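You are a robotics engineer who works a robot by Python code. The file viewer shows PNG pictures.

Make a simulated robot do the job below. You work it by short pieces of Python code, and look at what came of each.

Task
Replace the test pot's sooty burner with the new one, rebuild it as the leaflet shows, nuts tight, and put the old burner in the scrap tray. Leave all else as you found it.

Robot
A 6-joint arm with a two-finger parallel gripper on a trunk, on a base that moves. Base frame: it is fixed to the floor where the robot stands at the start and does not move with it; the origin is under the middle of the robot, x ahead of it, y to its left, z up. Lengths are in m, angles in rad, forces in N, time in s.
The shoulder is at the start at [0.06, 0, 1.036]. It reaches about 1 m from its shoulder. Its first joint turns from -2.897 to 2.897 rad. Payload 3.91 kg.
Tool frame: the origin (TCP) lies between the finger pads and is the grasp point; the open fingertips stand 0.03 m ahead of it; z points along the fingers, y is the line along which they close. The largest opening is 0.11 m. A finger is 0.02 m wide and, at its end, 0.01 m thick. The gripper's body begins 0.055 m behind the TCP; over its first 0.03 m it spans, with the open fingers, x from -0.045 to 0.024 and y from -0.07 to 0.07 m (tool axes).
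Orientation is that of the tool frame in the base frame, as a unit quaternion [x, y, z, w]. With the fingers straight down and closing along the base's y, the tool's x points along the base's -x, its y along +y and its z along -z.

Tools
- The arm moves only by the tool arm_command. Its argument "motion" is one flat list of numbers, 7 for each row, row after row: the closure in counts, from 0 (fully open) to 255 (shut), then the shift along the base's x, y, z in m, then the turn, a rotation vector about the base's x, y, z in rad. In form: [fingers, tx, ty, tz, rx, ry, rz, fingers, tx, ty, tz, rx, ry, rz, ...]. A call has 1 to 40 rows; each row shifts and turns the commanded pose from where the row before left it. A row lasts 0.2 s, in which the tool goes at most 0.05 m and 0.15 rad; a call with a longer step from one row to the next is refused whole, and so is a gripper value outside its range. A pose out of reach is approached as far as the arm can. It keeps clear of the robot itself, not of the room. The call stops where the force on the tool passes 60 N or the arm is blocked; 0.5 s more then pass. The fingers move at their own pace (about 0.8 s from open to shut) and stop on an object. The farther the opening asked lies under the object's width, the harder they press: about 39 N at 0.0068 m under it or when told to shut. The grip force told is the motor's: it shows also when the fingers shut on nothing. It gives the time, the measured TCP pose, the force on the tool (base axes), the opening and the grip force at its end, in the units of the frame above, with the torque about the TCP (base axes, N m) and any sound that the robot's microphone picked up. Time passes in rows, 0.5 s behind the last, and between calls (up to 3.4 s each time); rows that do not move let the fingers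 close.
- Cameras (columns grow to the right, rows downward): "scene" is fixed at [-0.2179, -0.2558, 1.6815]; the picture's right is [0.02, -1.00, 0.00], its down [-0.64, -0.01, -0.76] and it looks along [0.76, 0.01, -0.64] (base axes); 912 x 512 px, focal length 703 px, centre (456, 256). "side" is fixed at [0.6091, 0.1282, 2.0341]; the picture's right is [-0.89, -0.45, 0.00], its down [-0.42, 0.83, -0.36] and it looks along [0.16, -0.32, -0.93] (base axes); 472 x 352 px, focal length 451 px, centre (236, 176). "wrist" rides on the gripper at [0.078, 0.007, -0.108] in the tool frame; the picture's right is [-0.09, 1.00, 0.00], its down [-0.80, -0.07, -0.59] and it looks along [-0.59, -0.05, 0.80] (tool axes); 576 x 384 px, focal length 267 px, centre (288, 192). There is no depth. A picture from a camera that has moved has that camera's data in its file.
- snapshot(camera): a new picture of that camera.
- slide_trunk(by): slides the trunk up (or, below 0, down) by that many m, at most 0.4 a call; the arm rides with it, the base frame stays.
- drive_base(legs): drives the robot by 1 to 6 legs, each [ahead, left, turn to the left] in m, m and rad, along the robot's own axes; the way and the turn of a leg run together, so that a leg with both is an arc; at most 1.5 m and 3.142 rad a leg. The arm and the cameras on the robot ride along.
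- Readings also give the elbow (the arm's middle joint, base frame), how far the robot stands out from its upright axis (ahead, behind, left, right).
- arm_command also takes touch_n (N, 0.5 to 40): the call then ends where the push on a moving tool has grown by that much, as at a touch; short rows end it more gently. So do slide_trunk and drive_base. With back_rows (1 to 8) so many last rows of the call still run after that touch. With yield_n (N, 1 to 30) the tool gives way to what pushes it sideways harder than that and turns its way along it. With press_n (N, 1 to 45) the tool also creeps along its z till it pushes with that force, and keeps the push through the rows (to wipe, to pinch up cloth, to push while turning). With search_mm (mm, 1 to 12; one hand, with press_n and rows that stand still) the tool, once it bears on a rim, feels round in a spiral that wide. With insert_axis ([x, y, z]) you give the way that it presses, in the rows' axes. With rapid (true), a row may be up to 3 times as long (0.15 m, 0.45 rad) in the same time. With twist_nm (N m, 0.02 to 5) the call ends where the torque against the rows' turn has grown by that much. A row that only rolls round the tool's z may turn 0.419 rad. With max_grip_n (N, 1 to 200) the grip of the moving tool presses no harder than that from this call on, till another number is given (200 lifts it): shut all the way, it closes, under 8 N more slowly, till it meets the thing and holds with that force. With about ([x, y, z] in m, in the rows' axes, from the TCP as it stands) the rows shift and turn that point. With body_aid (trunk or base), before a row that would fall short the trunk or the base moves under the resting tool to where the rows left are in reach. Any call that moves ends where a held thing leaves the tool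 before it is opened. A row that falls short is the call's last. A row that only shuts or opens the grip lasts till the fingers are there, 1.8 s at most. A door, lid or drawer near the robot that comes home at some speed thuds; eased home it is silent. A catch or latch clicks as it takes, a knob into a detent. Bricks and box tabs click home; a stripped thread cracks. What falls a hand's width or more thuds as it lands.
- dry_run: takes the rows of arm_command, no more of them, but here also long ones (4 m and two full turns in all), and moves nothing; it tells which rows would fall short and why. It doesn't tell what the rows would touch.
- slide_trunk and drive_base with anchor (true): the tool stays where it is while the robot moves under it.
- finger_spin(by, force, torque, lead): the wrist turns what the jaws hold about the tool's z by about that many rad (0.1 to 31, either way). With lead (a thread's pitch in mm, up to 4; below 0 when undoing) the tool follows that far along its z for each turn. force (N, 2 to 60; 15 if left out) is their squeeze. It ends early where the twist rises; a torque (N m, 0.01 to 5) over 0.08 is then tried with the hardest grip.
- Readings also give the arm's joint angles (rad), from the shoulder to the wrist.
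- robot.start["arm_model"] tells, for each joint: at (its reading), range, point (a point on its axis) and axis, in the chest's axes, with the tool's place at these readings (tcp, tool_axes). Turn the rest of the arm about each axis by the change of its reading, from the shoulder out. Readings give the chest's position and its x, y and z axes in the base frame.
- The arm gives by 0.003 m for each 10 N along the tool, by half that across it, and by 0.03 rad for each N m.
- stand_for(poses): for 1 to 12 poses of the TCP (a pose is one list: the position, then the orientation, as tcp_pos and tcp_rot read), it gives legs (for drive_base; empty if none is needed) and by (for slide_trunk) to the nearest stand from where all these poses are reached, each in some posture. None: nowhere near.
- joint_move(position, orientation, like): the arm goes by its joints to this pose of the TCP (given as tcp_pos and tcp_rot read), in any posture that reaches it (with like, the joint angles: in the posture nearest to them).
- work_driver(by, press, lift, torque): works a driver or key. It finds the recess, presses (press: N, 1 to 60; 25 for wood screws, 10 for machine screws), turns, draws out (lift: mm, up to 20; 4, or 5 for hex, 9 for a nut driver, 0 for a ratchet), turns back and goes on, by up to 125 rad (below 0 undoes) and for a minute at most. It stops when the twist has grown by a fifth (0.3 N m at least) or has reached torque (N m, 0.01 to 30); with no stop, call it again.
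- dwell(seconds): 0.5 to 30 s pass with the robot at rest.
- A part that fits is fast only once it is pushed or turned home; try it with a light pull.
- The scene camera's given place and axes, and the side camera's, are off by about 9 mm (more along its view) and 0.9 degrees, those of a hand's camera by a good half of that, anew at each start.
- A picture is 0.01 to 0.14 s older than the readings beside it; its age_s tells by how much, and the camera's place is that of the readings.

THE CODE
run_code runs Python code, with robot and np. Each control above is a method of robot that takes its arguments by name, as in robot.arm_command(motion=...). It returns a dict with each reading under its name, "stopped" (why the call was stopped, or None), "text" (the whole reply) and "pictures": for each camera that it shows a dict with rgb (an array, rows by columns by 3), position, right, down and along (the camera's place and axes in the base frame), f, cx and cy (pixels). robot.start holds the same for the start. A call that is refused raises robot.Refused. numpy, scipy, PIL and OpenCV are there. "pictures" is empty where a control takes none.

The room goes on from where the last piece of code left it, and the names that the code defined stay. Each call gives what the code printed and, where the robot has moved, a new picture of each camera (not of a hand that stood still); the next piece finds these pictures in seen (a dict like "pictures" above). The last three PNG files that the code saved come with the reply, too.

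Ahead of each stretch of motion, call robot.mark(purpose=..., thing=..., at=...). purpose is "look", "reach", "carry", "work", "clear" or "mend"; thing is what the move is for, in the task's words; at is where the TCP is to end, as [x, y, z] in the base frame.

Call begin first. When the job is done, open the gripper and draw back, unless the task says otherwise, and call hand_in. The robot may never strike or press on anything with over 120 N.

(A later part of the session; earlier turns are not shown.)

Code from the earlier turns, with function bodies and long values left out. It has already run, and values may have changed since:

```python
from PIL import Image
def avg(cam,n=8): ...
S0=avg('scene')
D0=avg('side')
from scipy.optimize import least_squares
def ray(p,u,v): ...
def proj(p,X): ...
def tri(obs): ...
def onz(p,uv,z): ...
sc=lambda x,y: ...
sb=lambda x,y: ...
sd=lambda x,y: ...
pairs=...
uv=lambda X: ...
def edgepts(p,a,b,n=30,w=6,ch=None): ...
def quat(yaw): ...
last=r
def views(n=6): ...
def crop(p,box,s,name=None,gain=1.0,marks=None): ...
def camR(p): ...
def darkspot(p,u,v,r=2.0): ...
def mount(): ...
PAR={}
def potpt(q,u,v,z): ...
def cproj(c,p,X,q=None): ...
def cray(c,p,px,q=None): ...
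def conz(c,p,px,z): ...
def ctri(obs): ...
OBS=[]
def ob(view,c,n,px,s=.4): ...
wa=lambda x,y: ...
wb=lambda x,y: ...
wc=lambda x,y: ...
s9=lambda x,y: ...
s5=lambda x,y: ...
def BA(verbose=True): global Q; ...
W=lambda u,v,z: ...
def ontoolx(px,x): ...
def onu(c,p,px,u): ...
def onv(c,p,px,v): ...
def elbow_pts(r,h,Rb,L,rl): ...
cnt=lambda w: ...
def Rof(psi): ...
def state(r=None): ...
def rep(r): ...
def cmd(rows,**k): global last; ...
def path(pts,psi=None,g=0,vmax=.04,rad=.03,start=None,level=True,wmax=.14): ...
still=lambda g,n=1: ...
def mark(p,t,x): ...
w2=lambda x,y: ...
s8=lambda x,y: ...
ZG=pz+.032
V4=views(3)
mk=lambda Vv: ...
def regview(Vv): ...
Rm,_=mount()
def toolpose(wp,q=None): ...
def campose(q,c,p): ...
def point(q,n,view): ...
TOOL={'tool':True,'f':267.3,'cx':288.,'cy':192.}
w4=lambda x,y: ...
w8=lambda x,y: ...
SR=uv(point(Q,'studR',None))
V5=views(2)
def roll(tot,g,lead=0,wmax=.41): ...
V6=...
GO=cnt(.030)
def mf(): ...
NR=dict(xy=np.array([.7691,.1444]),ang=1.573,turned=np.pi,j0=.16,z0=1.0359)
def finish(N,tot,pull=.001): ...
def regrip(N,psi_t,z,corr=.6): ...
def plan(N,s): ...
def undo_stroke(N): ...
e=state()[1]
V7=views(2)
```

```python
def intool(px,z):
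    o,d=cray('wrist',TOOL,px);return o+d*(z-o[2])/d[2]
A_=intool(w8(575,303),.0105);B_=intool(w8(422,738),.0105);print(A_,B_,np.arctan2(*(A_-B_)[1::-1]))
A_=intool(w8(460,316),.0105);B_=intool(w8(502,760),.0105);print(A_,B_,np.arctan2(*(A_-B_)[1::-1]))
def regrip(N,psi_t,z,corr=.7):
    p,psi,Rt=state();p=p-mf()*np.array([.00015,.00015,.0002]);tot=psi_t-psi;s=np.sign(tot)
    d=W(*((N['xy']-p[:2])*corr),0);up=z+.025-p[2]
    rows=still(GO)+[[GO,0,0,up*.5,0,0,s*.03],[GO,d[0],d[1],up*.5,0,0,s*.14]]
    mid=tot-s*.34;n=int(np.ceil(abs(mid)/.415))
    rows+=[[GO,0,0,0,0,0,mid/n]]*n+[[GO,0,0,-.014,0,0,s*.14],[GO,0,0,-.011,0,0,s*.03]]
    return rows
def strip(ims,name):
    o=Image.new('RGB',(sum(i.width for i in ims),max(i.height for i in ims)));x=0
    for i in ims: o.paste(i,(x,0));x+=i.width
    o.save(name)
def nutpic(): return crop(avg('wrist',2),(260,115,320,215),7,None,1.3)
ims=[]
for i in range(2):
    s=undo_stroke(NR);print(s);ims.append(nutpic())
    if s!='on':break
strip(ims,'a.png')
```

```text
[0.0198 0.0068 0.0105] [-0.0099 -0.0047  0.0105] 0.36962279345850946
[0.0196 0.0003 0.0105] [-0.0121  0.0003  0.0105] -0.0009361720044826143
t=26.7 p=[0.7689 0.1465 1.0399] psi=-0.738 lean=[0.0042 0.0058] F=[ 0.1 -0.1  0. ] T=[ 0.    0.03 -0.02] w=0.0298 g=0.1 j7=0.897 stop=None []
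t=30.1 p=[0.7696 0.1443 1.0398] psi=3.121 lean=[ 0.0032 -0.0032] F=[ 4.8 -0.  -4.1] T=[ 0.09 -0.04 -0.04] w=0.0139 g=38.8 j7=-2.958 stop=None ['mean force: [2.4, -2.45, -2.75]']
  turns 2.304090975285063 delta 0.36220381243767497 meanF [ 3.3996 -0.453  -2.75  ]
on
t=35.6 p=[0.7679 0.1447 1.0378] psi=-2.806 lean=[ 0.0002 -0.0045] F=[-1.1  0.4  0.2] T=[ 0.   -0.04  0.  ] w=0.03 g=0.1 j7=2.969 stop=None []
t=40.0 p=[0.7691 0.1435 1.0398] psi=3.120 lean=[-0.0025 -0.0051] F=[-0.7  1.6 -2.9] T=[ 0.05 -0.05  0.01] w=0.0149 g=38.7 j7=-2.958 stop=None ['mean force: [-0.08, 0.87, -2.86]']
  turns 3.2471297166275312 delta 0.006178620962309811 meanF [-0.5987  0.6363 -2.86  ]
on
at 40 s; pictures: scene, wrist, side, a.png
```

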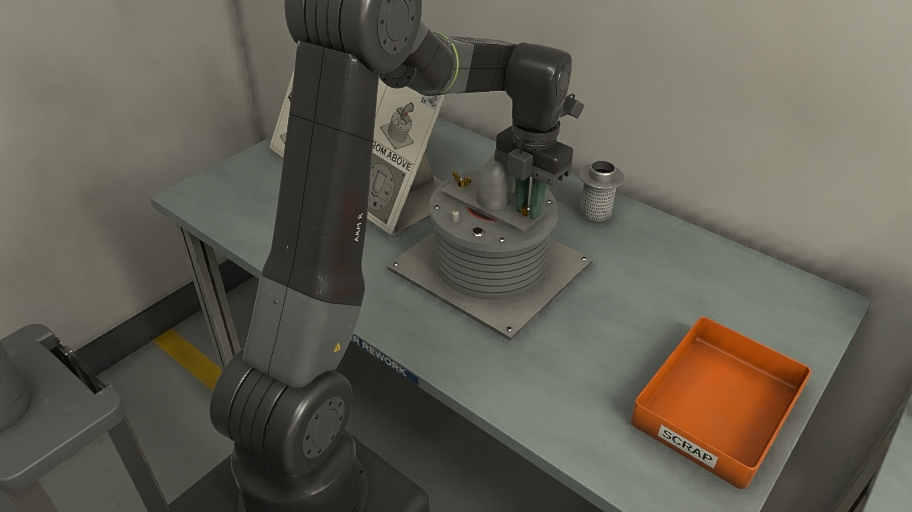

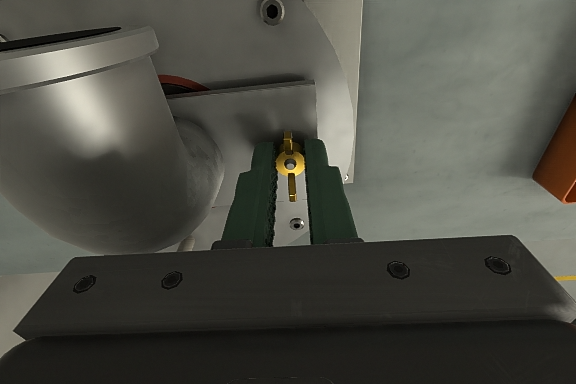

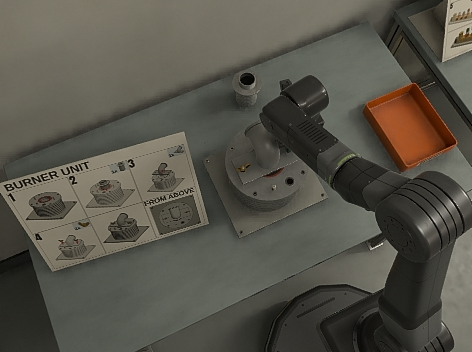

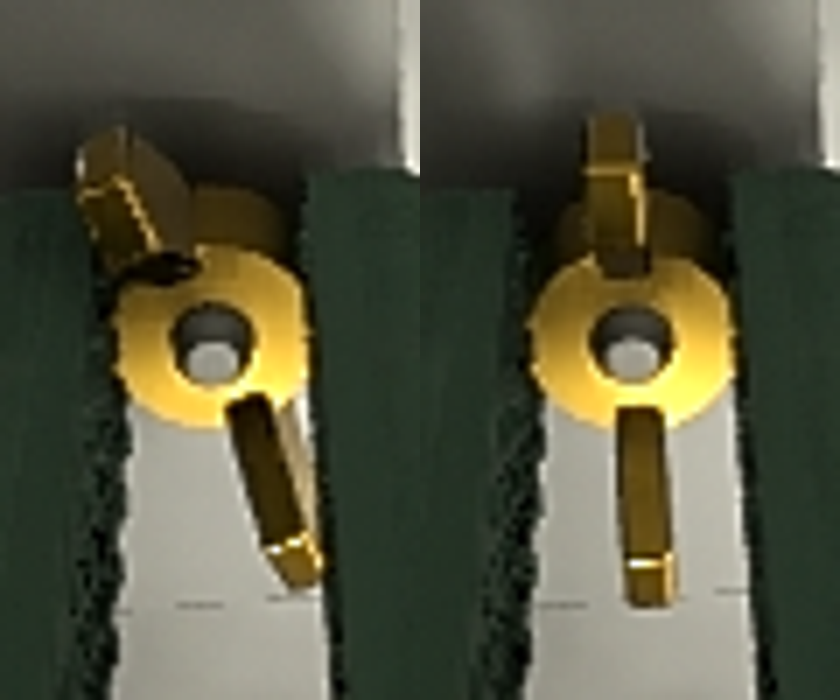

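```python
ims=[]
for i in range(3):
    s=undo_stroke(NR);print(s);ims.append(nutpic())
    if s!='on':break
strip(ims,'a.png')
```

```text
t=44.8 p=[0.7699 0.1465 1.0392] psi=-2.800 lean=[ 0.0029 -0.0053] F=[ 0.4 -0.2  0.8] T=[-0.01 -0.04  0.02] w=0.0299 g=0.1 j7=2.965 stop=None []
t=49.3 p=[0.7683 0.1445 1.0419] psi=3.124 lean=[-0.0025 -0.0051] F=[ 0.1  0.1 -1. ] T=[-0.01  0.03  0.01] w=0.014 g=39.1 j7=-2.96 stop=None ['mean force: [0.27, -0.1, -0.15]']
  turns 4.189933356857354 delta -0.3576343661497705 meanF [ 0.2743  0.0874 -0.15  ]
free?
at 49 s; pictures: scene, wrist, side, a.png
```

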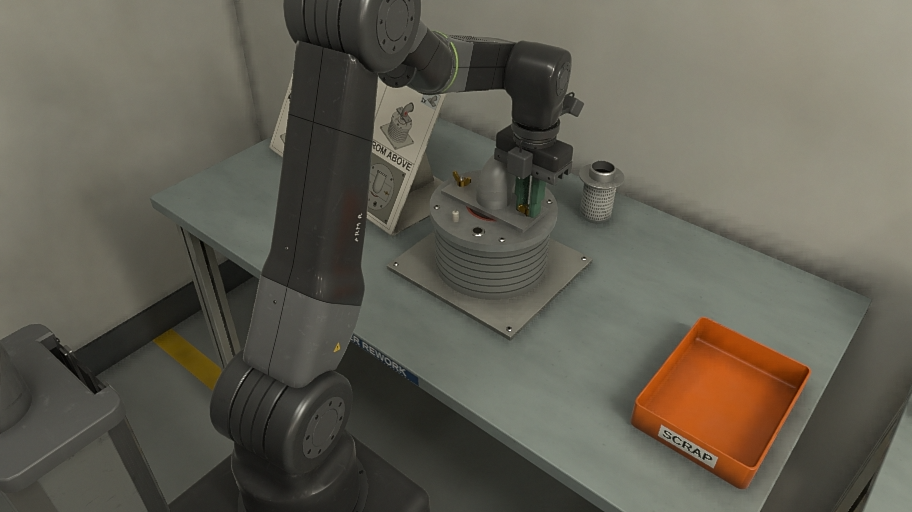

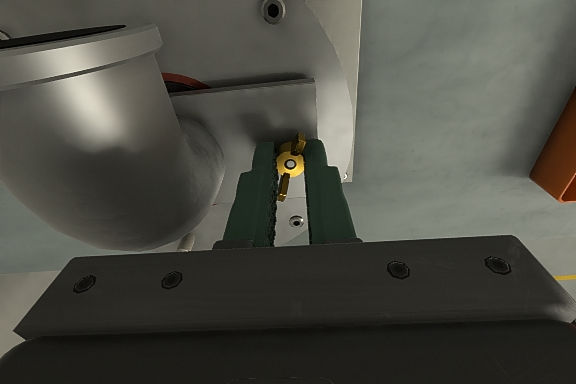

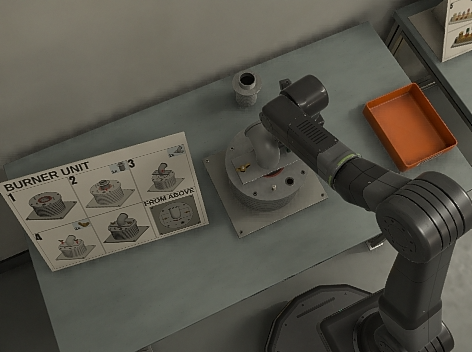

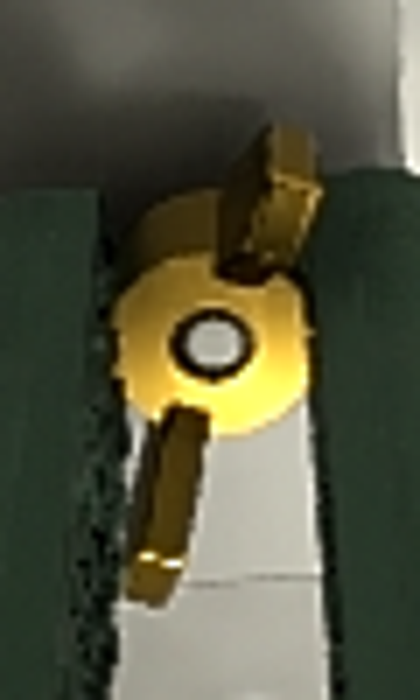

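```python
PR=np.array([.60,.06]);ZB=.861
mark('carry','right wing nut: to the bench',[*PR,ZB+.032])
cmd([[255,0,0,.004,0,0,0]]*4,touch_n=5)
if not last['stopped']:
    V8=views(3)
    rows=path([[.75,.132,1.075],[PR[0]+.01,PR[1]+.005,1.06],[*PR,ZB+.047]],np.pi/2,255,rad=.06)
    t=robot.dry_run(motion=[float(x) for r_ in rows for x in r_])['text'];print(t)
    if t.startswith('every'): cmd(rows)
    V9=views(3)
    strip([crop(V8['wrist'],(260,115,320,215),7,None,1.3),crop(V9['wrist'],(260,115,320,215),7,None,1.3)],'a.png')
    c=cproj('scene',S0,W(*PR,ZB));crop(V9['scene'],(int(c[0])-50,int(c[1])-60,int(c[0])+50,int(c[1])+20),10,'b.png',1.4,[c]);crop(V9['scene'],(500,190,560,240),14,'c.png',1.4)
```

```text
t=50.5 p=[0.7693 0.1443 1.0582] psi=3.123 lean=[-0.0025 -0.0051] F=[0.5 0.9 0.1] T=[ 0.03 -0.   -0.01] w=0.0142 g=38.8 j7=-2.957 stop=None []
every row is in reach
t=54.3 p=[0.5999 0.0625 0.9083] psi=1.570 lean=[-0.0036 -0.0027] F=[-0.7 -0.2  0. ] T=[-0.    0.02 -0.03] w=0.0138 g=38.9 j7=-1.571 stop=None []
at 54 s; pictures: scene, wrist, side, a.png, b.png, c.png
```

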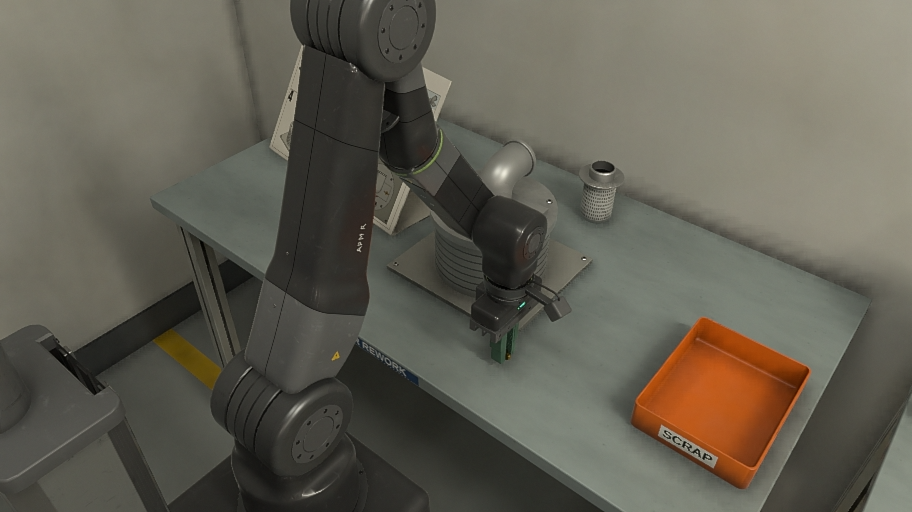

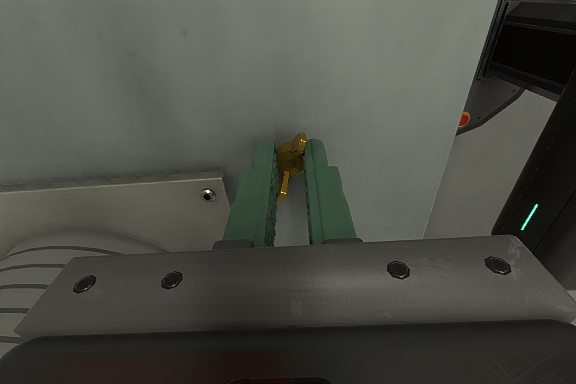

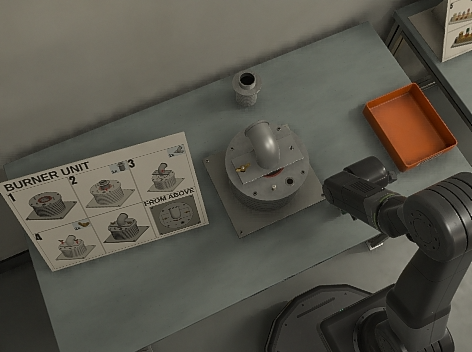

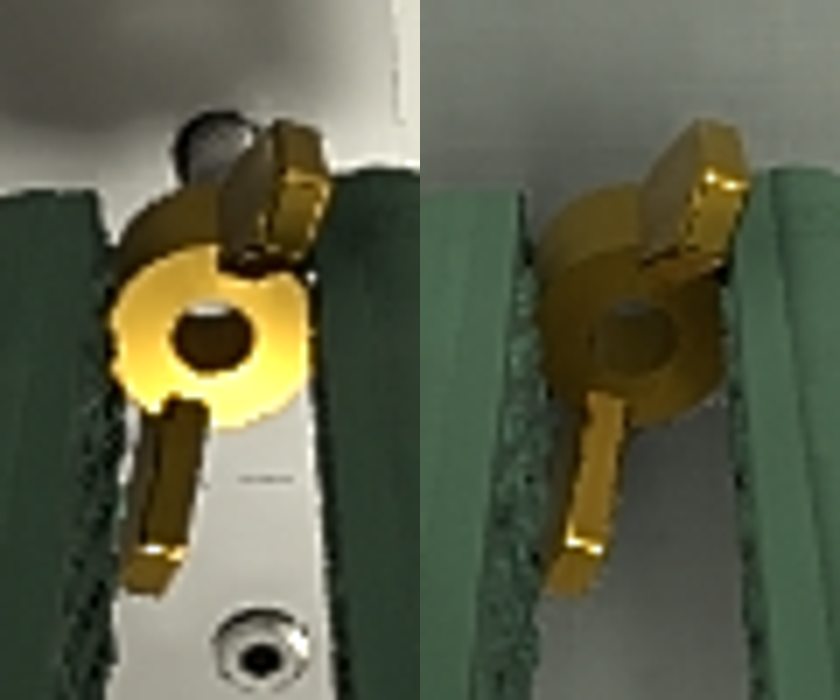

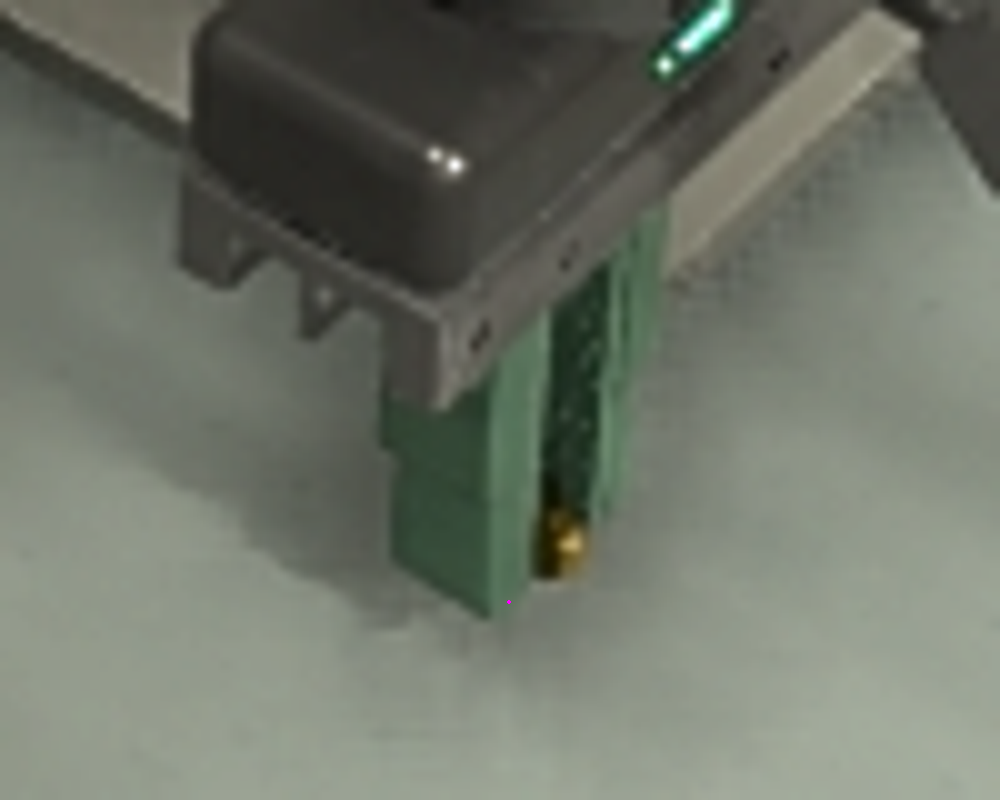

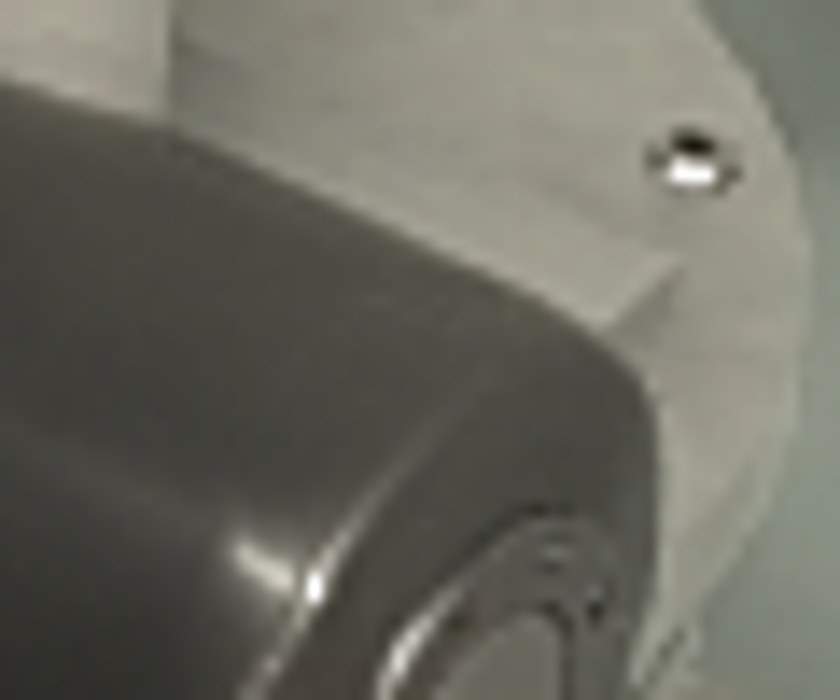

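```python
cmd([[255,0,0,-.004,0,0,0]]*2+[[255,0,0,-.0012,0,0,0]]*12,touch_n=1.5)
NR['put']=state()[:2];NR['putF']=mf();im1=nutpic()
if last['stopped']:
    mark('clear','right wing nut',state()[0]);cmd(still(GO));NR['put2']=state()[:2];VR=views(3)
strip([im1,nutpic()],'a.png')
for k in['leafTR','leafBR','newtop','trayBL','trayBR','trayFL','trayFR']:
    X,e=ctri([('scene',S0,pairs[k][0]),('side',D0,pairs[k][1])]);print(k,uv(X),e)
for px in[(330+205/4.5,60+290/4.5),(330+285/4.5,60+362/4.5),(330+250/4.5,60+325/4.5)]:
    print([ (onv('scene',S0,px,.212+dv)-[.6285,.212,1.1102]).round(3) for dv in(-.01,.025)])
```

```text
t=56.8 p=[0.6007 0.0611 0.8923] psi=1.570 lean=[-0.0036 -0.0027] F=[ 0.5 -0.8  3.6] T=[-0.02 -0.    0.01] w=0.0138 g=39.1 j7=-1.571 stop=stopped in row 10: the force on the tool changed by as much as was asked; the commanded pose now lies on the row's line, as far along as the tool got ["stopped in row 10: the force on the tool changed by as much as was asked; the commanded pose now lies on the row's line, as far along as the tool got"]
t=57.7 p=[0.6005 0.0611 0.8924] psi=1.570 lean=[-0.0036 -0.0027] F=[-1.7 -0.6  0.2] T=[-0.02  0.01 -0.02] w=0.03 g=0.0 j7=-1.571 stop=None ['mean force: [0.29, -0.52, 1.14]']
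leafTR [0.867  0.3841 1.1239] [0.0005 0.0005]
leafBR [0.7161 0.4038 0.8643] [0.0006 0.0006]
newtop [1.0209 0.1463 0.9701] [0.0008 0.0008]
trayBL [ 0.8407 -0.145   0.9026] [0.0003 0.0003]
trayBR [ 0.8343 -0.3111  0.9148] [0.0022 0.0022]
trayFL [ 0.624  -0.1447  0.9078] [0.001 0.001]
trayFR [ 0.6208 -0.3096  0.9126] [0.004 0.004]
[array([-0.124, -0.01 ,  0.151]), array([-0.09 ,  0.025,  0.124])]
[array([-0.096, -0.01 ,  0.117]), array([-0.06 ,  0.025,  0.088])]
[array([-0.108, -0.01 ,  0.134]), array([-0.074,  0.025,  0.106])]
at 58 s; pictures: scene, wrist, side, a.png
```

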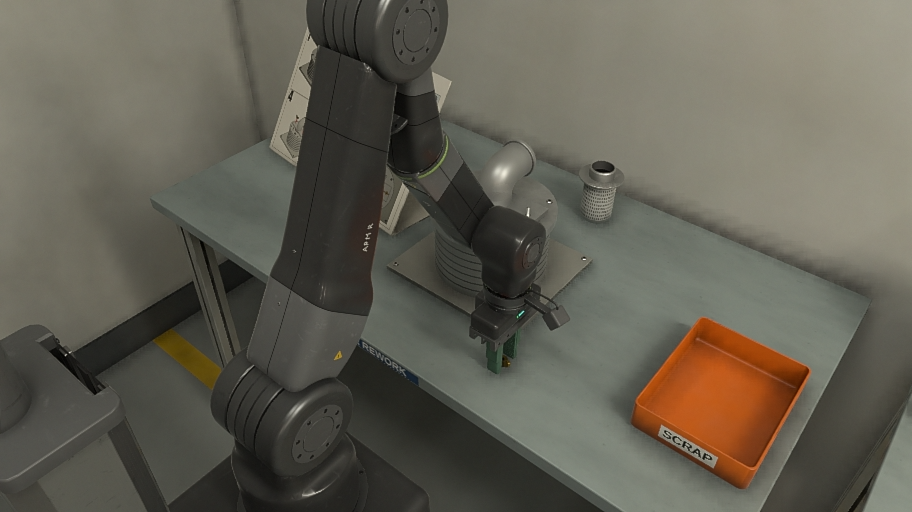

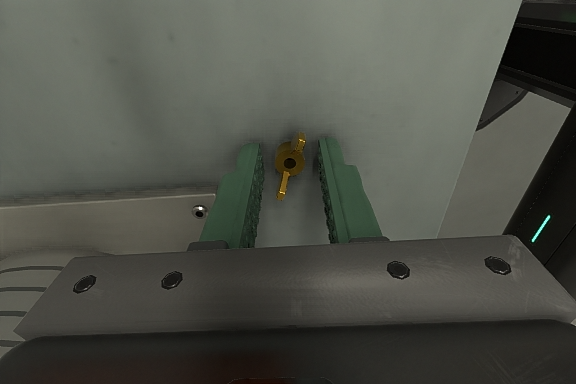

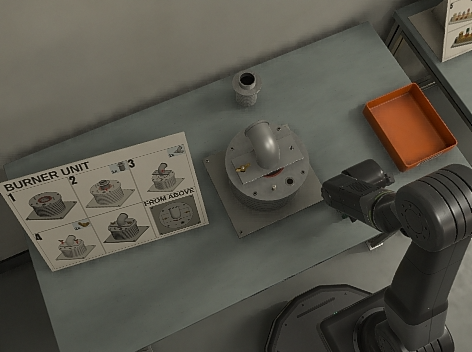

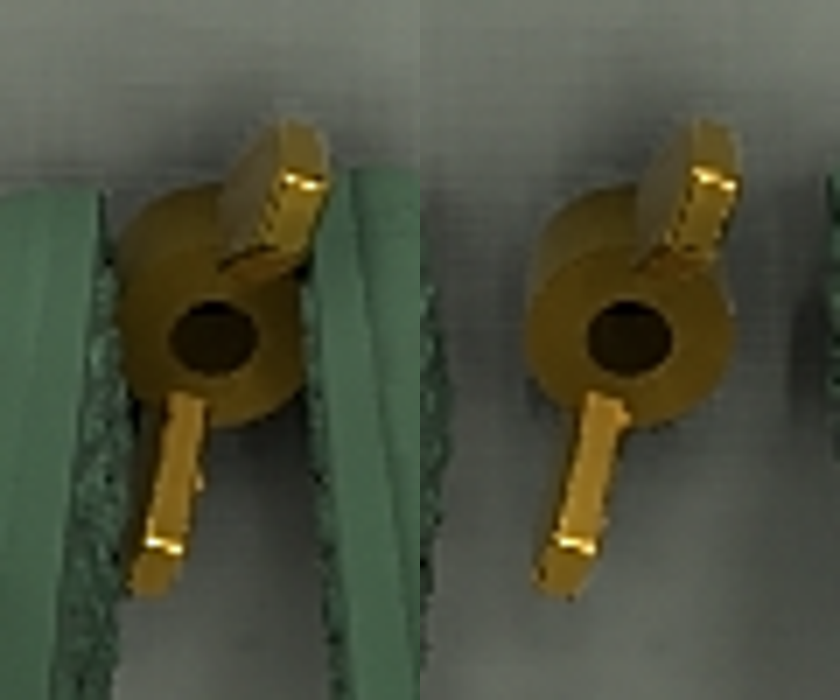

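```python
def path(pts,psi=None,g=0,vmax=.04,rad=.03,start=None,level=True,wmax=.145,span=(0,1)):
    """rows through table-frame waypoints with rounded corners, eased at both ends; the turn runs over the given span of the way"""
    p0,psi0,Rt=state()
    if start is not None: p0=np.array(start,float)
    pts=[p0]+[np.array(p,float) for p in pts];cur=[pts[0]]
    for i in range(1,len(pts)-1):
        d0=pts[i-1]-pts[i];d1=pts[i+1]-pts[i];l0=np.linalg.norm(d0);l1=np.linalg.norm(d1)
        A=pts[i]+d0/l0*min(rad,l0*.5);B=pts[i]+d1/l1*min(rad,l1*.5)
        cur+=[(1-t)**2*A+2*t*(1-t)*pts[i]+t*t*B for t in np.linspace(0,1,12)]
    cur=np.array(cur+[pts[-1]]);s=np.r_[0,np.cumsum(np.linalg.norm(np.diff(cur,axis=0),axis=1))]
    dpsi=0 if psi is None else psi-psi0
    tilt=np.zeros(3)
    if level:
        Rc=camR(robot.snapshot(camera='wrist')['pictures']['wrist'])*Rm.inv()
        z=.5*(Rc.apply([0,0,1])+Rt.apply([0,0,1]));tilt=np.cross(z,[0,0,-1])
    n=1
    while True:
        wt=np.array([min(1,(i+1)/3,(n-i)/3) for i in range(n)]);wt/=wt.sum();f=np.r_[0,np.cumsum(wt)]
        wr=np.diff(np.clip((f-span[0])/(span[1]-span[0]),0,1))
        if wt.max()*s[-1]<=vmax and wr.max()*abs(dpsi)<=wmax: break
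        n+=1
    X=np.array([np.interp(f*s[-1],s,cur[:,k]) for k in range(3)]).T
    return [[g(f[i+1]) if callable(g) else g,*W(*(X[i+1]-X[i])),*(np.array([0,0,dpsi*wr[i]])+(tilt if i==0 else 0))] for i in range(n)]
NL=dict(xy=np.array([.7692,.2804]),ang=-np.pi/2,turned=0,j0=.41,z0=1.0359)
mark('reach','left wing nut',[*NL['xy'],NL['z0']])
p=state()[0]
cmd(path([[p[0],p[1],1.03],[.70,.27,1.09],[*NL['xy'],1.072]],-np.pi/2-.365,GO,rad=.07,span=(.06,1)))
V10=views(4);regview(V10)
names=['scrFL','scrBL','plFL','plBL','studL']
mk=[cproj('wrist',V10['wrist'],point(Q,n,V10)) for n in names];print(dict(zip(names,mk)))
crop(V10['wrist'],(160,70,420,240),5.5,'a.png',1.3,mk)
```

```text
t=64.0 p=[0.7703 0.2796 1.0738] psi=-1.934 lean=[-0.0084 -0.0013] F=[-0.1  1.3 -0.1] T=[0.01 0.02 0.04] w=0.03 g=0.0 j7=2.344 stop=None []
{'scrFL': array([211.4521, 159.5537]), 'scrBL': array([385.3275,  81.4922]), 'plFL': array([231.7147, 128.0089]), 'plBL': array([330.4606,  81.0377]), 'studL': array([288.4251, 136.4628])}
at 64 s; pictures: scene, wrist, side, a.png
```

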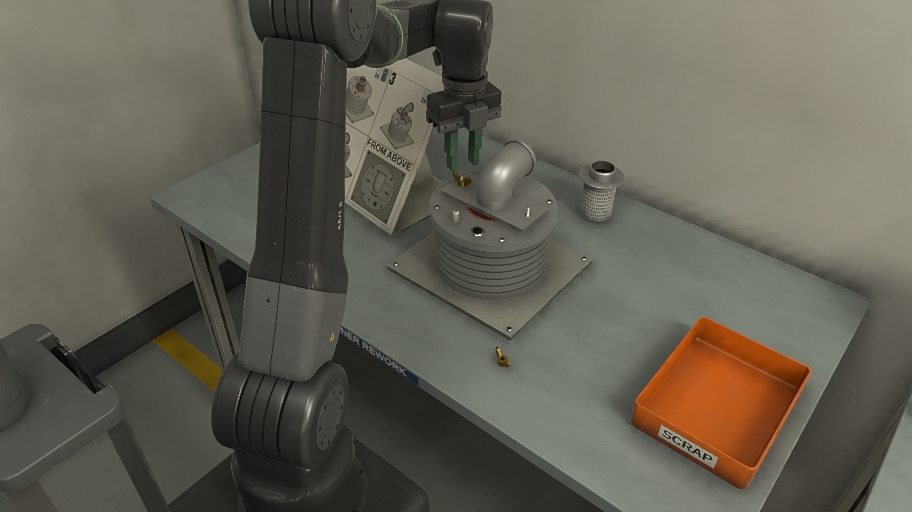

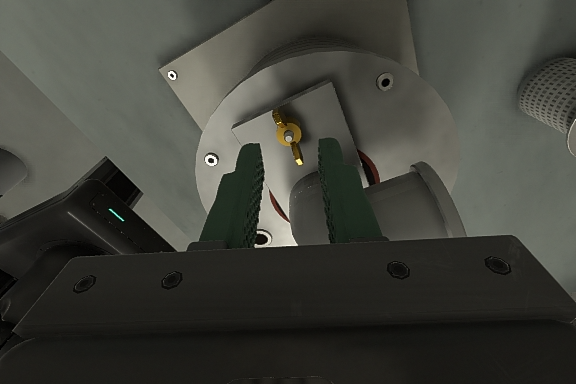

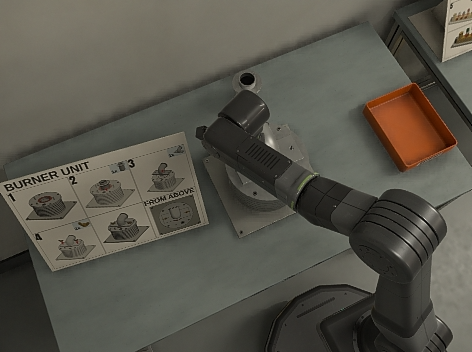

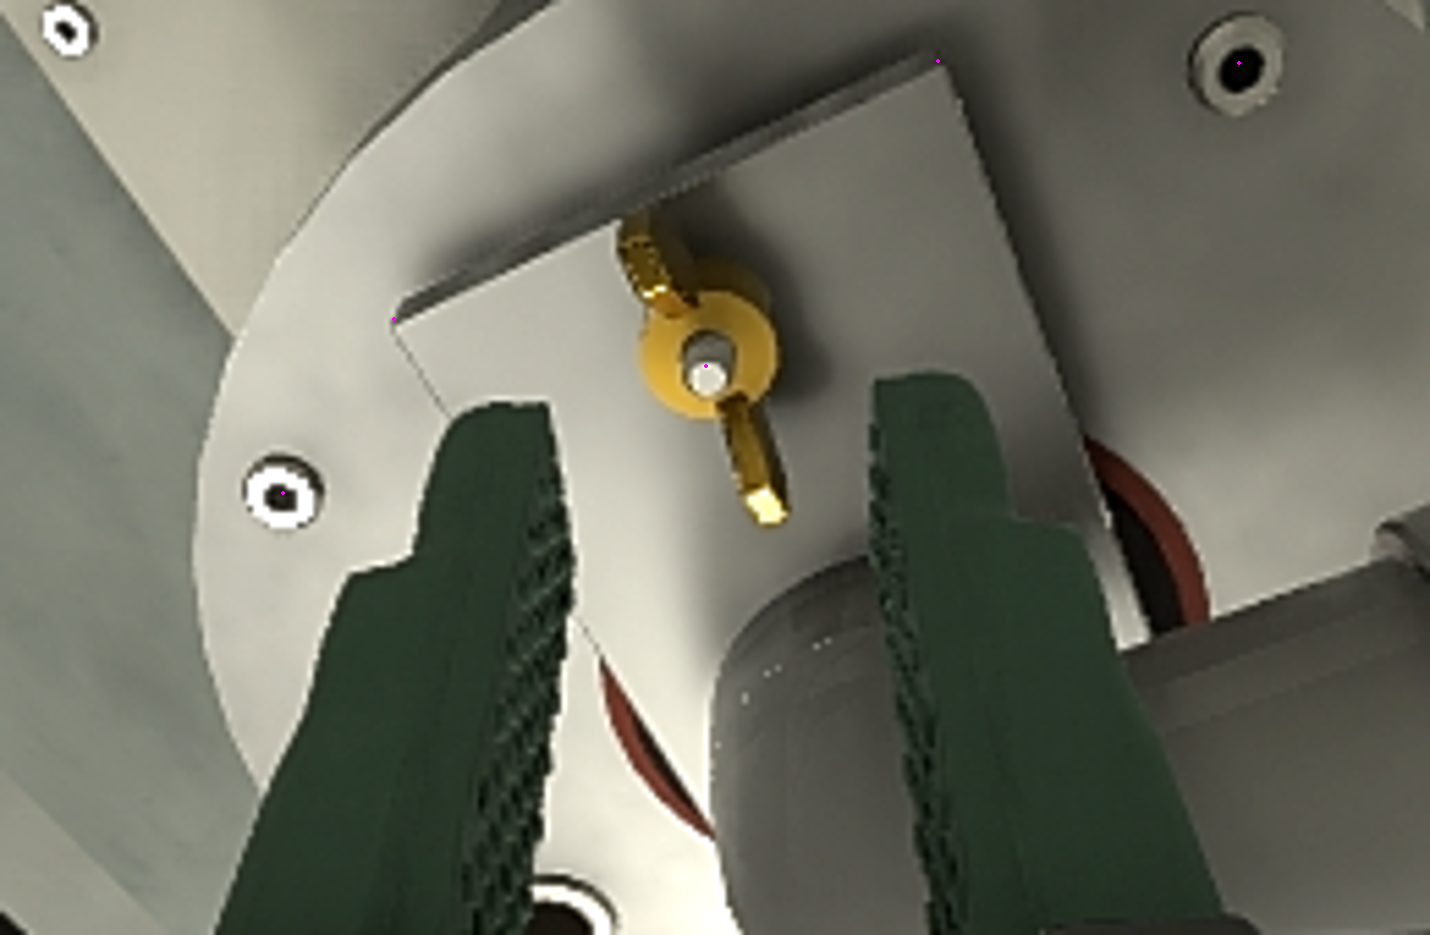

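```python
w10=lambda x,y:(160+x/5.5,70+y/5.5)
for n,px in {'scrFL':w10(280,497),'scrBL':w10(1241,70),'studL':w10(708,375),'plFL':w10(392,325),'plBL':w10(944,66),'baseFL':w10(66,31),'f+-':w10(549,403),'f++':w10(874,379)}.items(): ob(V10,'wrist',n,px,.35)
def autoscr(Vv,names):
    regview(Vv)
    for n in names:
        x=cproj('wrist',Vv['wrist'],point(Q,n,Vv));y=darkspot(Vv['wrist'],*x,2.5);y=darkspot(Vv['wrist'],*y,2.5);print(n,x,np.array(y)-x);ob(Vv,'wrist',n,y,.35)
autoscr(V6,['scrFR','scrBR','baseBR']);ob(V6,'wrist','studR',w8(483,561),.4);ob(V6,'wrist','plFR',(355.3,122.5),.7);ob(V6,'wrist','plBR',(220.5,134),.7)
autoscr(V7,['scrFR','scrBR']);ob(V7,'wrist','studR',w8(480,527),.5)
autoscr(VR,['baseFR']);autoscr(V9,['baseFR'])
def BA():
    global Q
    ks=list(PAR);x0=np.array([PAR[k][0] for k in ks],float);sg=np.array([PAR[k][1] for k in ks])
    def res(x):
        q=dict(zip(ks,x0+x*sg));return np.concatenate([x]+[(cproj(c,v[c],point(q,n,v),q)-px)/s for v,c,n,px,s in OBS])
    s=least_squares(res,(np.array([Q.get(k,PAR[k][0]) for k in ks])-x0)/sg,loss='soft_l1',f_scale=2,max_nfev=8);Q=dict(zip(ks,x0+s.x*sg))
    sd_=np.sqrt(np.diag(np.linalg.inv(s.jac.T@s.jac)))*sg
    print(' '.join(f'{k}={Q[k]:.4f}({e*1000:.1f})' for k,e in zip(ks,sd_) if k[0]!='v' and k[:2] not in('sc','si')))
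    for v,c,n,px,s_ in OBS:
        e=cproj(c,v[c],point(Q,n,v))-px
        if np.abs(e).max()>2*s_: print(c,n,e)
BA()
for Vv in (V4,V6,V7):
    Rt,tt=toolpose(Vv['wrist']);print(uv(tt),'stud in tool',Rt.inv().apply(point(Q,'studR',None)-tt))
SR=uv(point(Q,'studR',None));SL=uv(point(Q,'studL',None));print(SR,SL)
Rt,tt=toolpose(V10['wrist']);print(uv(tt),uv(Rt.apply([0,0,1])))
if np.linalg.norm(SL[:2]-NL['xy'])<.0015:
    NL['xy']=SL[:2]
    cmd(path([[*NL['xy'],NL['z0']]],None,GO,vmax=.012,start=uv(tt)),touch_n=6);im1=nutpic()
    if not last['stopped']: cmd(still(255,2))
    strip([im1,nutpic()],'a.png')
```

```text
scrFR [405.2578 139.6381] [2.   0.75]
scrBR [178.9823 155.8027] [1.85 4.2 ]
baseBR [152.1289  29.8667] [0.25 4.2 ]
scrFR [297.7476 225.9375] [-1.1   0.35]
scrBR [273.6816   7.4364] [0.95 2.15]
baseFR [201.8581 211.3354] [-2.75  2.85]
baseFR [207.5183 194.6065] [-0.55  2.55]
wristt0=-0.0009(0.1) wristr0=-0.0054(2.1) wristt1=-0.0001(0.5) wristr1=-0.0033(1.1) wristt2=0.0087(0.8) wristr2=-0.0075(1.2) wristk=-0.0014(3.8) wristf=0.0019(2.9) cu=0.7690(0.3) cv=0.2124(0.3) ya=-0.0001(1.6) s=0.0664(0.1) zs=0.9968(0.8) bu=0.1128(0.3) bv=0.1227(0.3) zb=0.8736(0.9) sv=0.0678(0.2) zst=1.0209(0.8) gu=-0.0749(0.3) gv=-0.0247(0.2) gz=0.9969(0.9) pu=0.0357(0.2) pv=0.0835(0.2) pz=1.0049(0.9) cbu=0.1248(0.5) cbv=0.1342(0.5) cbz=0.8693(1.3) bx=0.0234(0.5) by1=0.0251(0.2) by2=0.0456(0.3) bz=-0.0647(0.8) fx=0.0093(0.2) fz=0.0300(0.7) fy=0.0008(0.1)
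wrist f+- [0.6451 0.118 ]
wrist scrBL [-0.7162 -0.5399]
wrist scrFR [-1.8514  0.893 ]
wrist scrBR [-1.0186 -2.5495]
wrist baseBR [ 0.0073 -2.4842]
wrist scrBR [-1.8203 -0.4107]
wrist baseFR [ 2.0421 -0.1395]
[0.7691 0.1445 1.036 ] stud in tool [ 0.0002 -0.0001  0.0151]
[0.769  0.145  1.0368] stud in tool [ 0.0004 -0.0001  0.0158]
[0.7679 0.1448 1.0382] stud in tool [0.0012 0.0001 0.0172]
[0.769  0.1447 1.0209] [0.769  0.2802 1.0209]
[0.7705 0.2797 1.0736] [-0.0075  0.     -1.    ]
t=66.0 p=[0.7675 0.2806 1.0347] psi=-1.932 lean=[0.0008 0.0044] F=[0.3 0.5 1.5] T=[-0.02 -0.04  0.01] w=0.03 g=0.0 j7=2.344 stop=None []
t=67.0 p=[0.7697 0.2788 1.0358] psi=-1.936 lean=[0.004 0.002] F=[ 6.7 -2.6  2.3] T=[-0.02  0.02 -0.03] w=0.0137 g=39.7 j7=2.347 stop=None ['mean force: [2.44, -3.09, 1.72]']
at 67 s; pictures: scene, wrist, side, a.png
```

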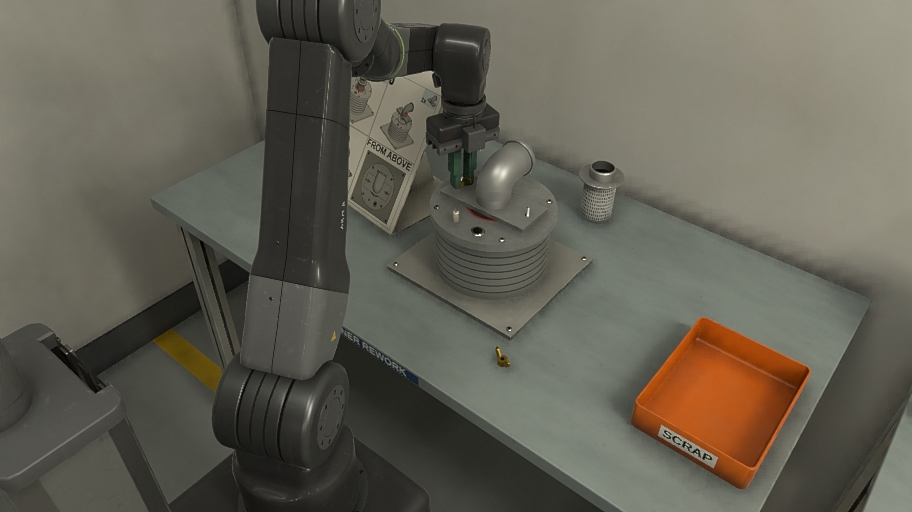

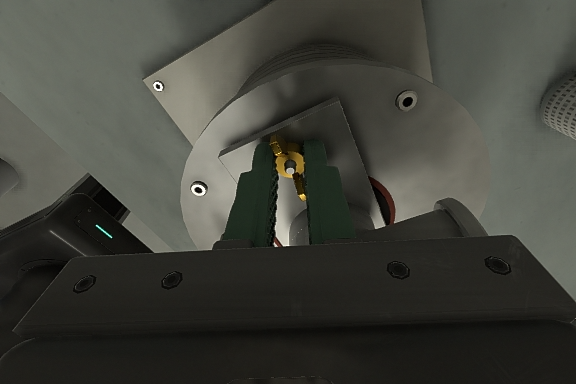

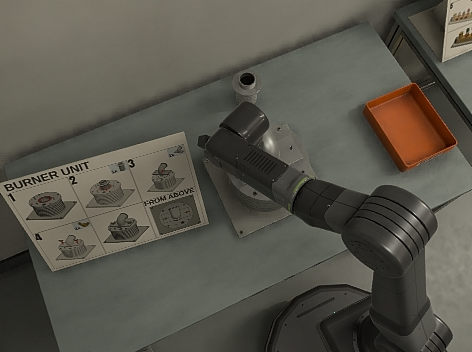

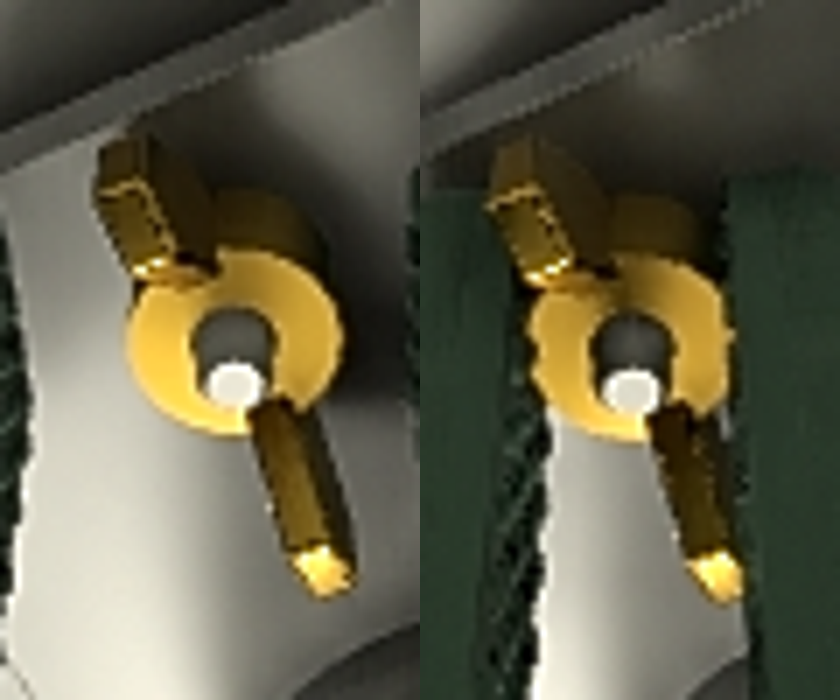

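```python
mark('work','left wing nut: undo',[*NL['xy'],1.042])
psi=state()[1];d=W(.001,-.0004,.0007)
rows=[[255,*d,0,0,.04]]+[[255,0,0,.00002,0,0,x] for x in(.1,.15)]+finish(NL,NL['j0']+2.96-psi-.29)
cmd(rows,twist_nm=1.0);e=state()[1];NL['turned']+=e-psi;NL['ang']+=e-psi;print(mf());ims=[nutpic()];NL['z0']=1.0362
if not last['stopped'] and np.linalg.norm(mf())<10:
    s=undo_stroke(NL);print(s);ims.append(nutpic())
strip(ims,'a.png')
```

```text
t=70.9 p=[0.7699 0.28   1.0355] psi=3.369 lean=[0.0036 0.0017] F=[ 2.1  1.  -2.6] T=[ 0.05 -0.01 -0.01] w=0.0137 g=39.4 j7=-2.955 stop=None ['mean force: [2.74, -0.91, -2.34]']
[ 2.7194  0.9698 -2.34  ]
t=75.6 p=[0.7688 0.2805 1.0394] psi=-2.548 lean=[ 0.0063 -0.0053] F=[-0.5 -0.3 -0.4] T=[-0.02 -0.01 -0.02] w=0.0298 g=0.0 j7=2.967 stop=None []
t=80.0 p=[0.7683 0.2793 1.0399] psi=3.372 lean=[ 0.0017 -0.0036] F=[-0.5  0.1 -3.4] T=[ 0.05 -0.01 -0.02] w=0.0148 g=39.3 j7=-2.955 stop=None ['mean force: [-0.48, -0.29, -2.53]']
  turns 1.786474274248918 delta -0.0008310506623345759 meanF [-0.1997 -0.524  -2.53  ]
on
at 80 s; pictures: scene, wrist, side, a.png
```

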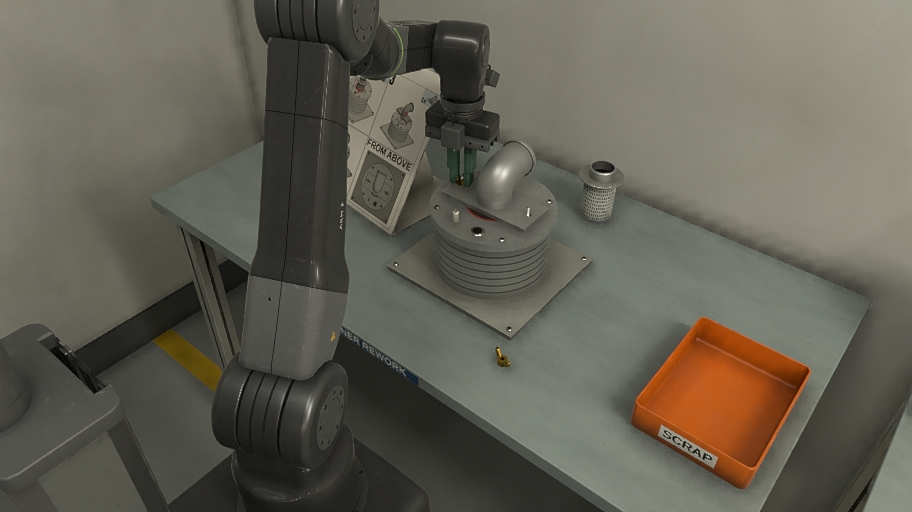

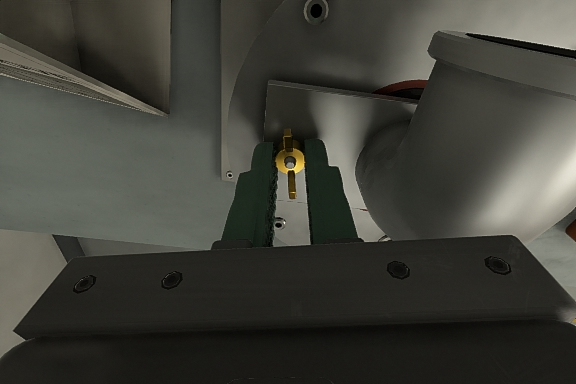

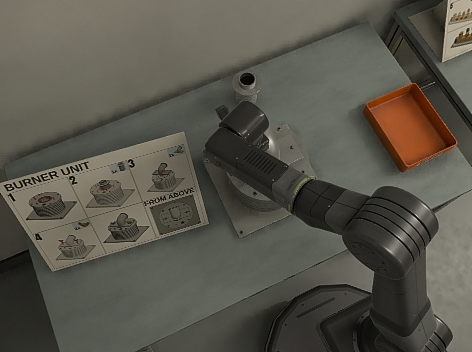

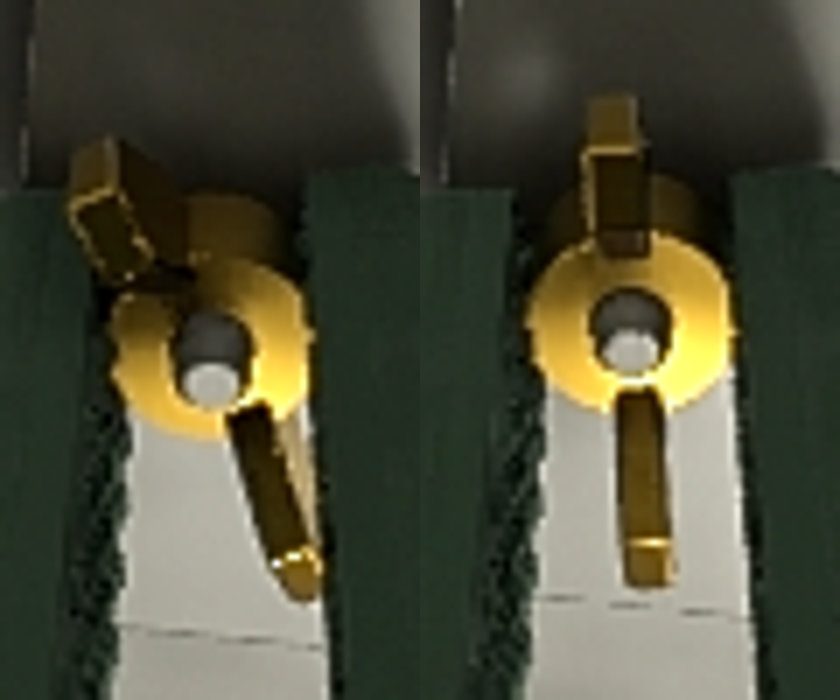

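```python
def regrip(N,psi_t,z,corr=.5,pull=.001):
    p,psi,Rt=state();p=p-mf()*np.array([.00015,.00015,.0003]);tot=psi_t-psi;s=np.sign(tot)
    d=W(*((N['xy']-p[:2])*corr),0);up=.025-pull+corr*(z-(p[2]-pull))
    rows=still(GO)+[[GO,0,0,up*.5,0,0,s*.03],[GO,d[0],d[1],up*.5,0,0,s*.14]]
    mid=tot-s*.34;n=int(np.ceil(abs(mid)/.415))
    rows+=[[GO,0,0,0,0,0,mid/n]]*n+[[GO,0,0,-.014,0,0,s*.14],[GO,0,0,-.011,0,0,s*.03]]
    return rows
ims=[]
for i in range(3):
    s=undo_stroke(NL);print(s);ims.append(nutpic())
    if s!='on':break
strip(ims,'a.png')
```

```text
t=84.7 p=[0.7675 0.279  1.0394] psi=-2.548 lean=[-0.0009 -0.0056] F=[-0.5 -0.   0.6] T=[ 0.01 -0.02  0.02] w=0.03 g=0.1 j7=2.965 stop=None []
t=89.3 p=[0.7695 0.2809 1.0392] psi=3.369 lean=[0. 0.] F=[ 2.9  1.2 -2.8] T=[ 0.04 -0.06 -0.02] w=0.014 g=39.3 j7=-2.955 stop=None ['mean force: [2.77, -0.23, -2.8]']
  turns 2.7282922649875574 delta -0.3640170563673353 meanF [ 2.3244  1.5241 -2.8   ]
on
t=93.4 p=[0.7674 0.2805 1.0412] psi=-0.502 lean=[-0.0083  0.0033] F=[-0.2 -0.7  0.1] T=[ 0.03 -0.    0.  ] w=0.03 g=0.1 j7=0.911 stop=None []
t=96.8 p=[0.7702 0.2806 1.0412] psi=3.374 lean=[0.0063 0.0008] F=[4.4 0.1 0.1] T=[ 0.07 -0.05 -0.04] w=0.0139 g=38.6 j7=-2.957 stop=None ['mean force: [3.09, -3.38, -0.54]']
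  turns 3.3450543774510986 delta 0.3652860741756031 meanF [ 4.5159 -0.7611 -0.54  ]
free?
at 97 s; pictures: scene, wrist, side, a.png
```

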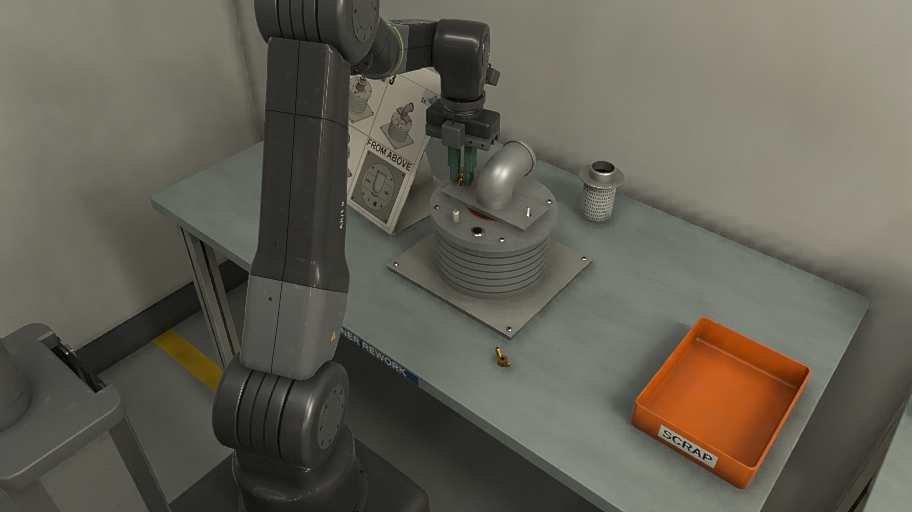

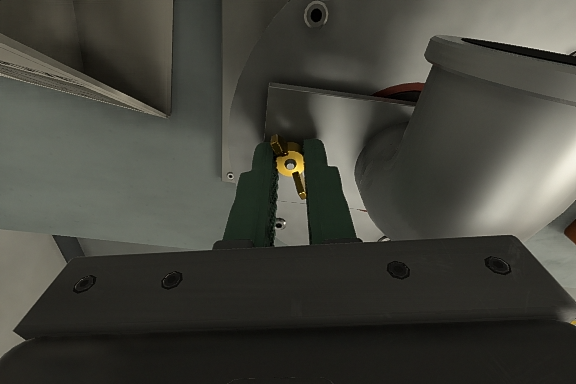

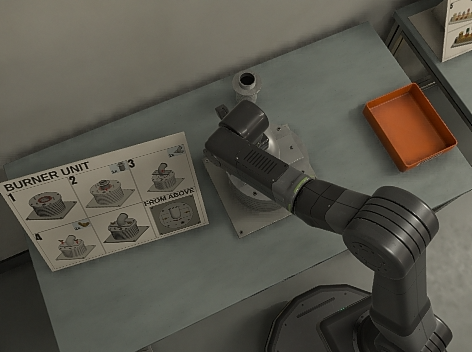

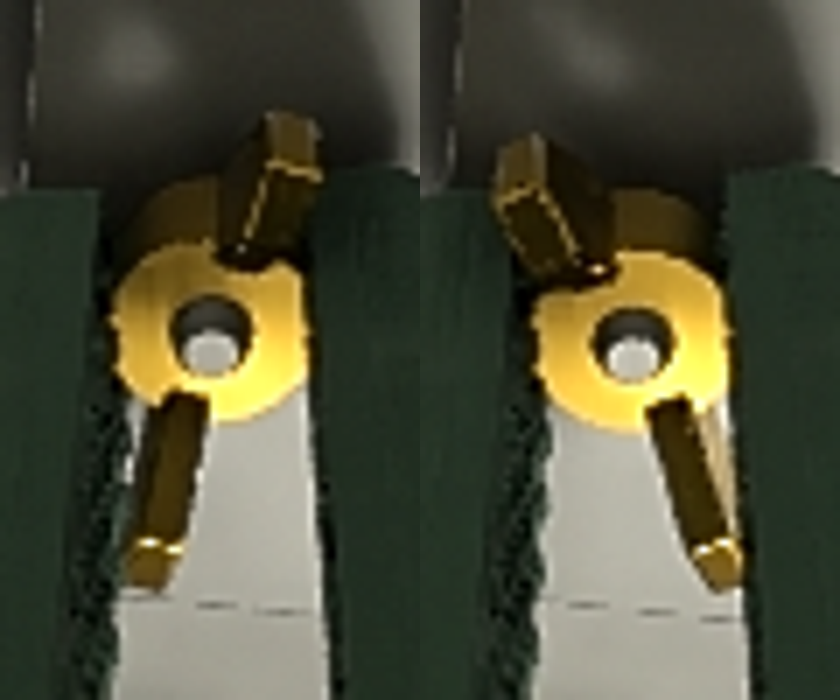

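```python
cmd([[255,*W(.0003,0,.0008),0,0,0]]*2+[[255,0,0,.0008,0,0,0]]+still(255,2),touch_n=4);print(mf());nutpic().save('a.png')
```

```text
t=98.1 p=[0.7702 0.2806 1.0412] psi=3.377 lean=[ 0.0045 -0.0001] F=[ 1.4 -0.2  0.3] T=[0.02 0.03 0.02] w=0.0139 g=38.8 j7=-2.962 stop=stopped in row 4: the force on the tool changed by as much as was asked; the commanded pose now lies on the row's line, as far along as the tool got ["stopped in row 4: the force on the tool changed by as much as was asked; the commanded pose now lies on the row's line, as far along as the tool got"]
[ 1.4037 -0.1723  0.3   ]
at 98 s; pictures: scene, wrist, side, a.png
```

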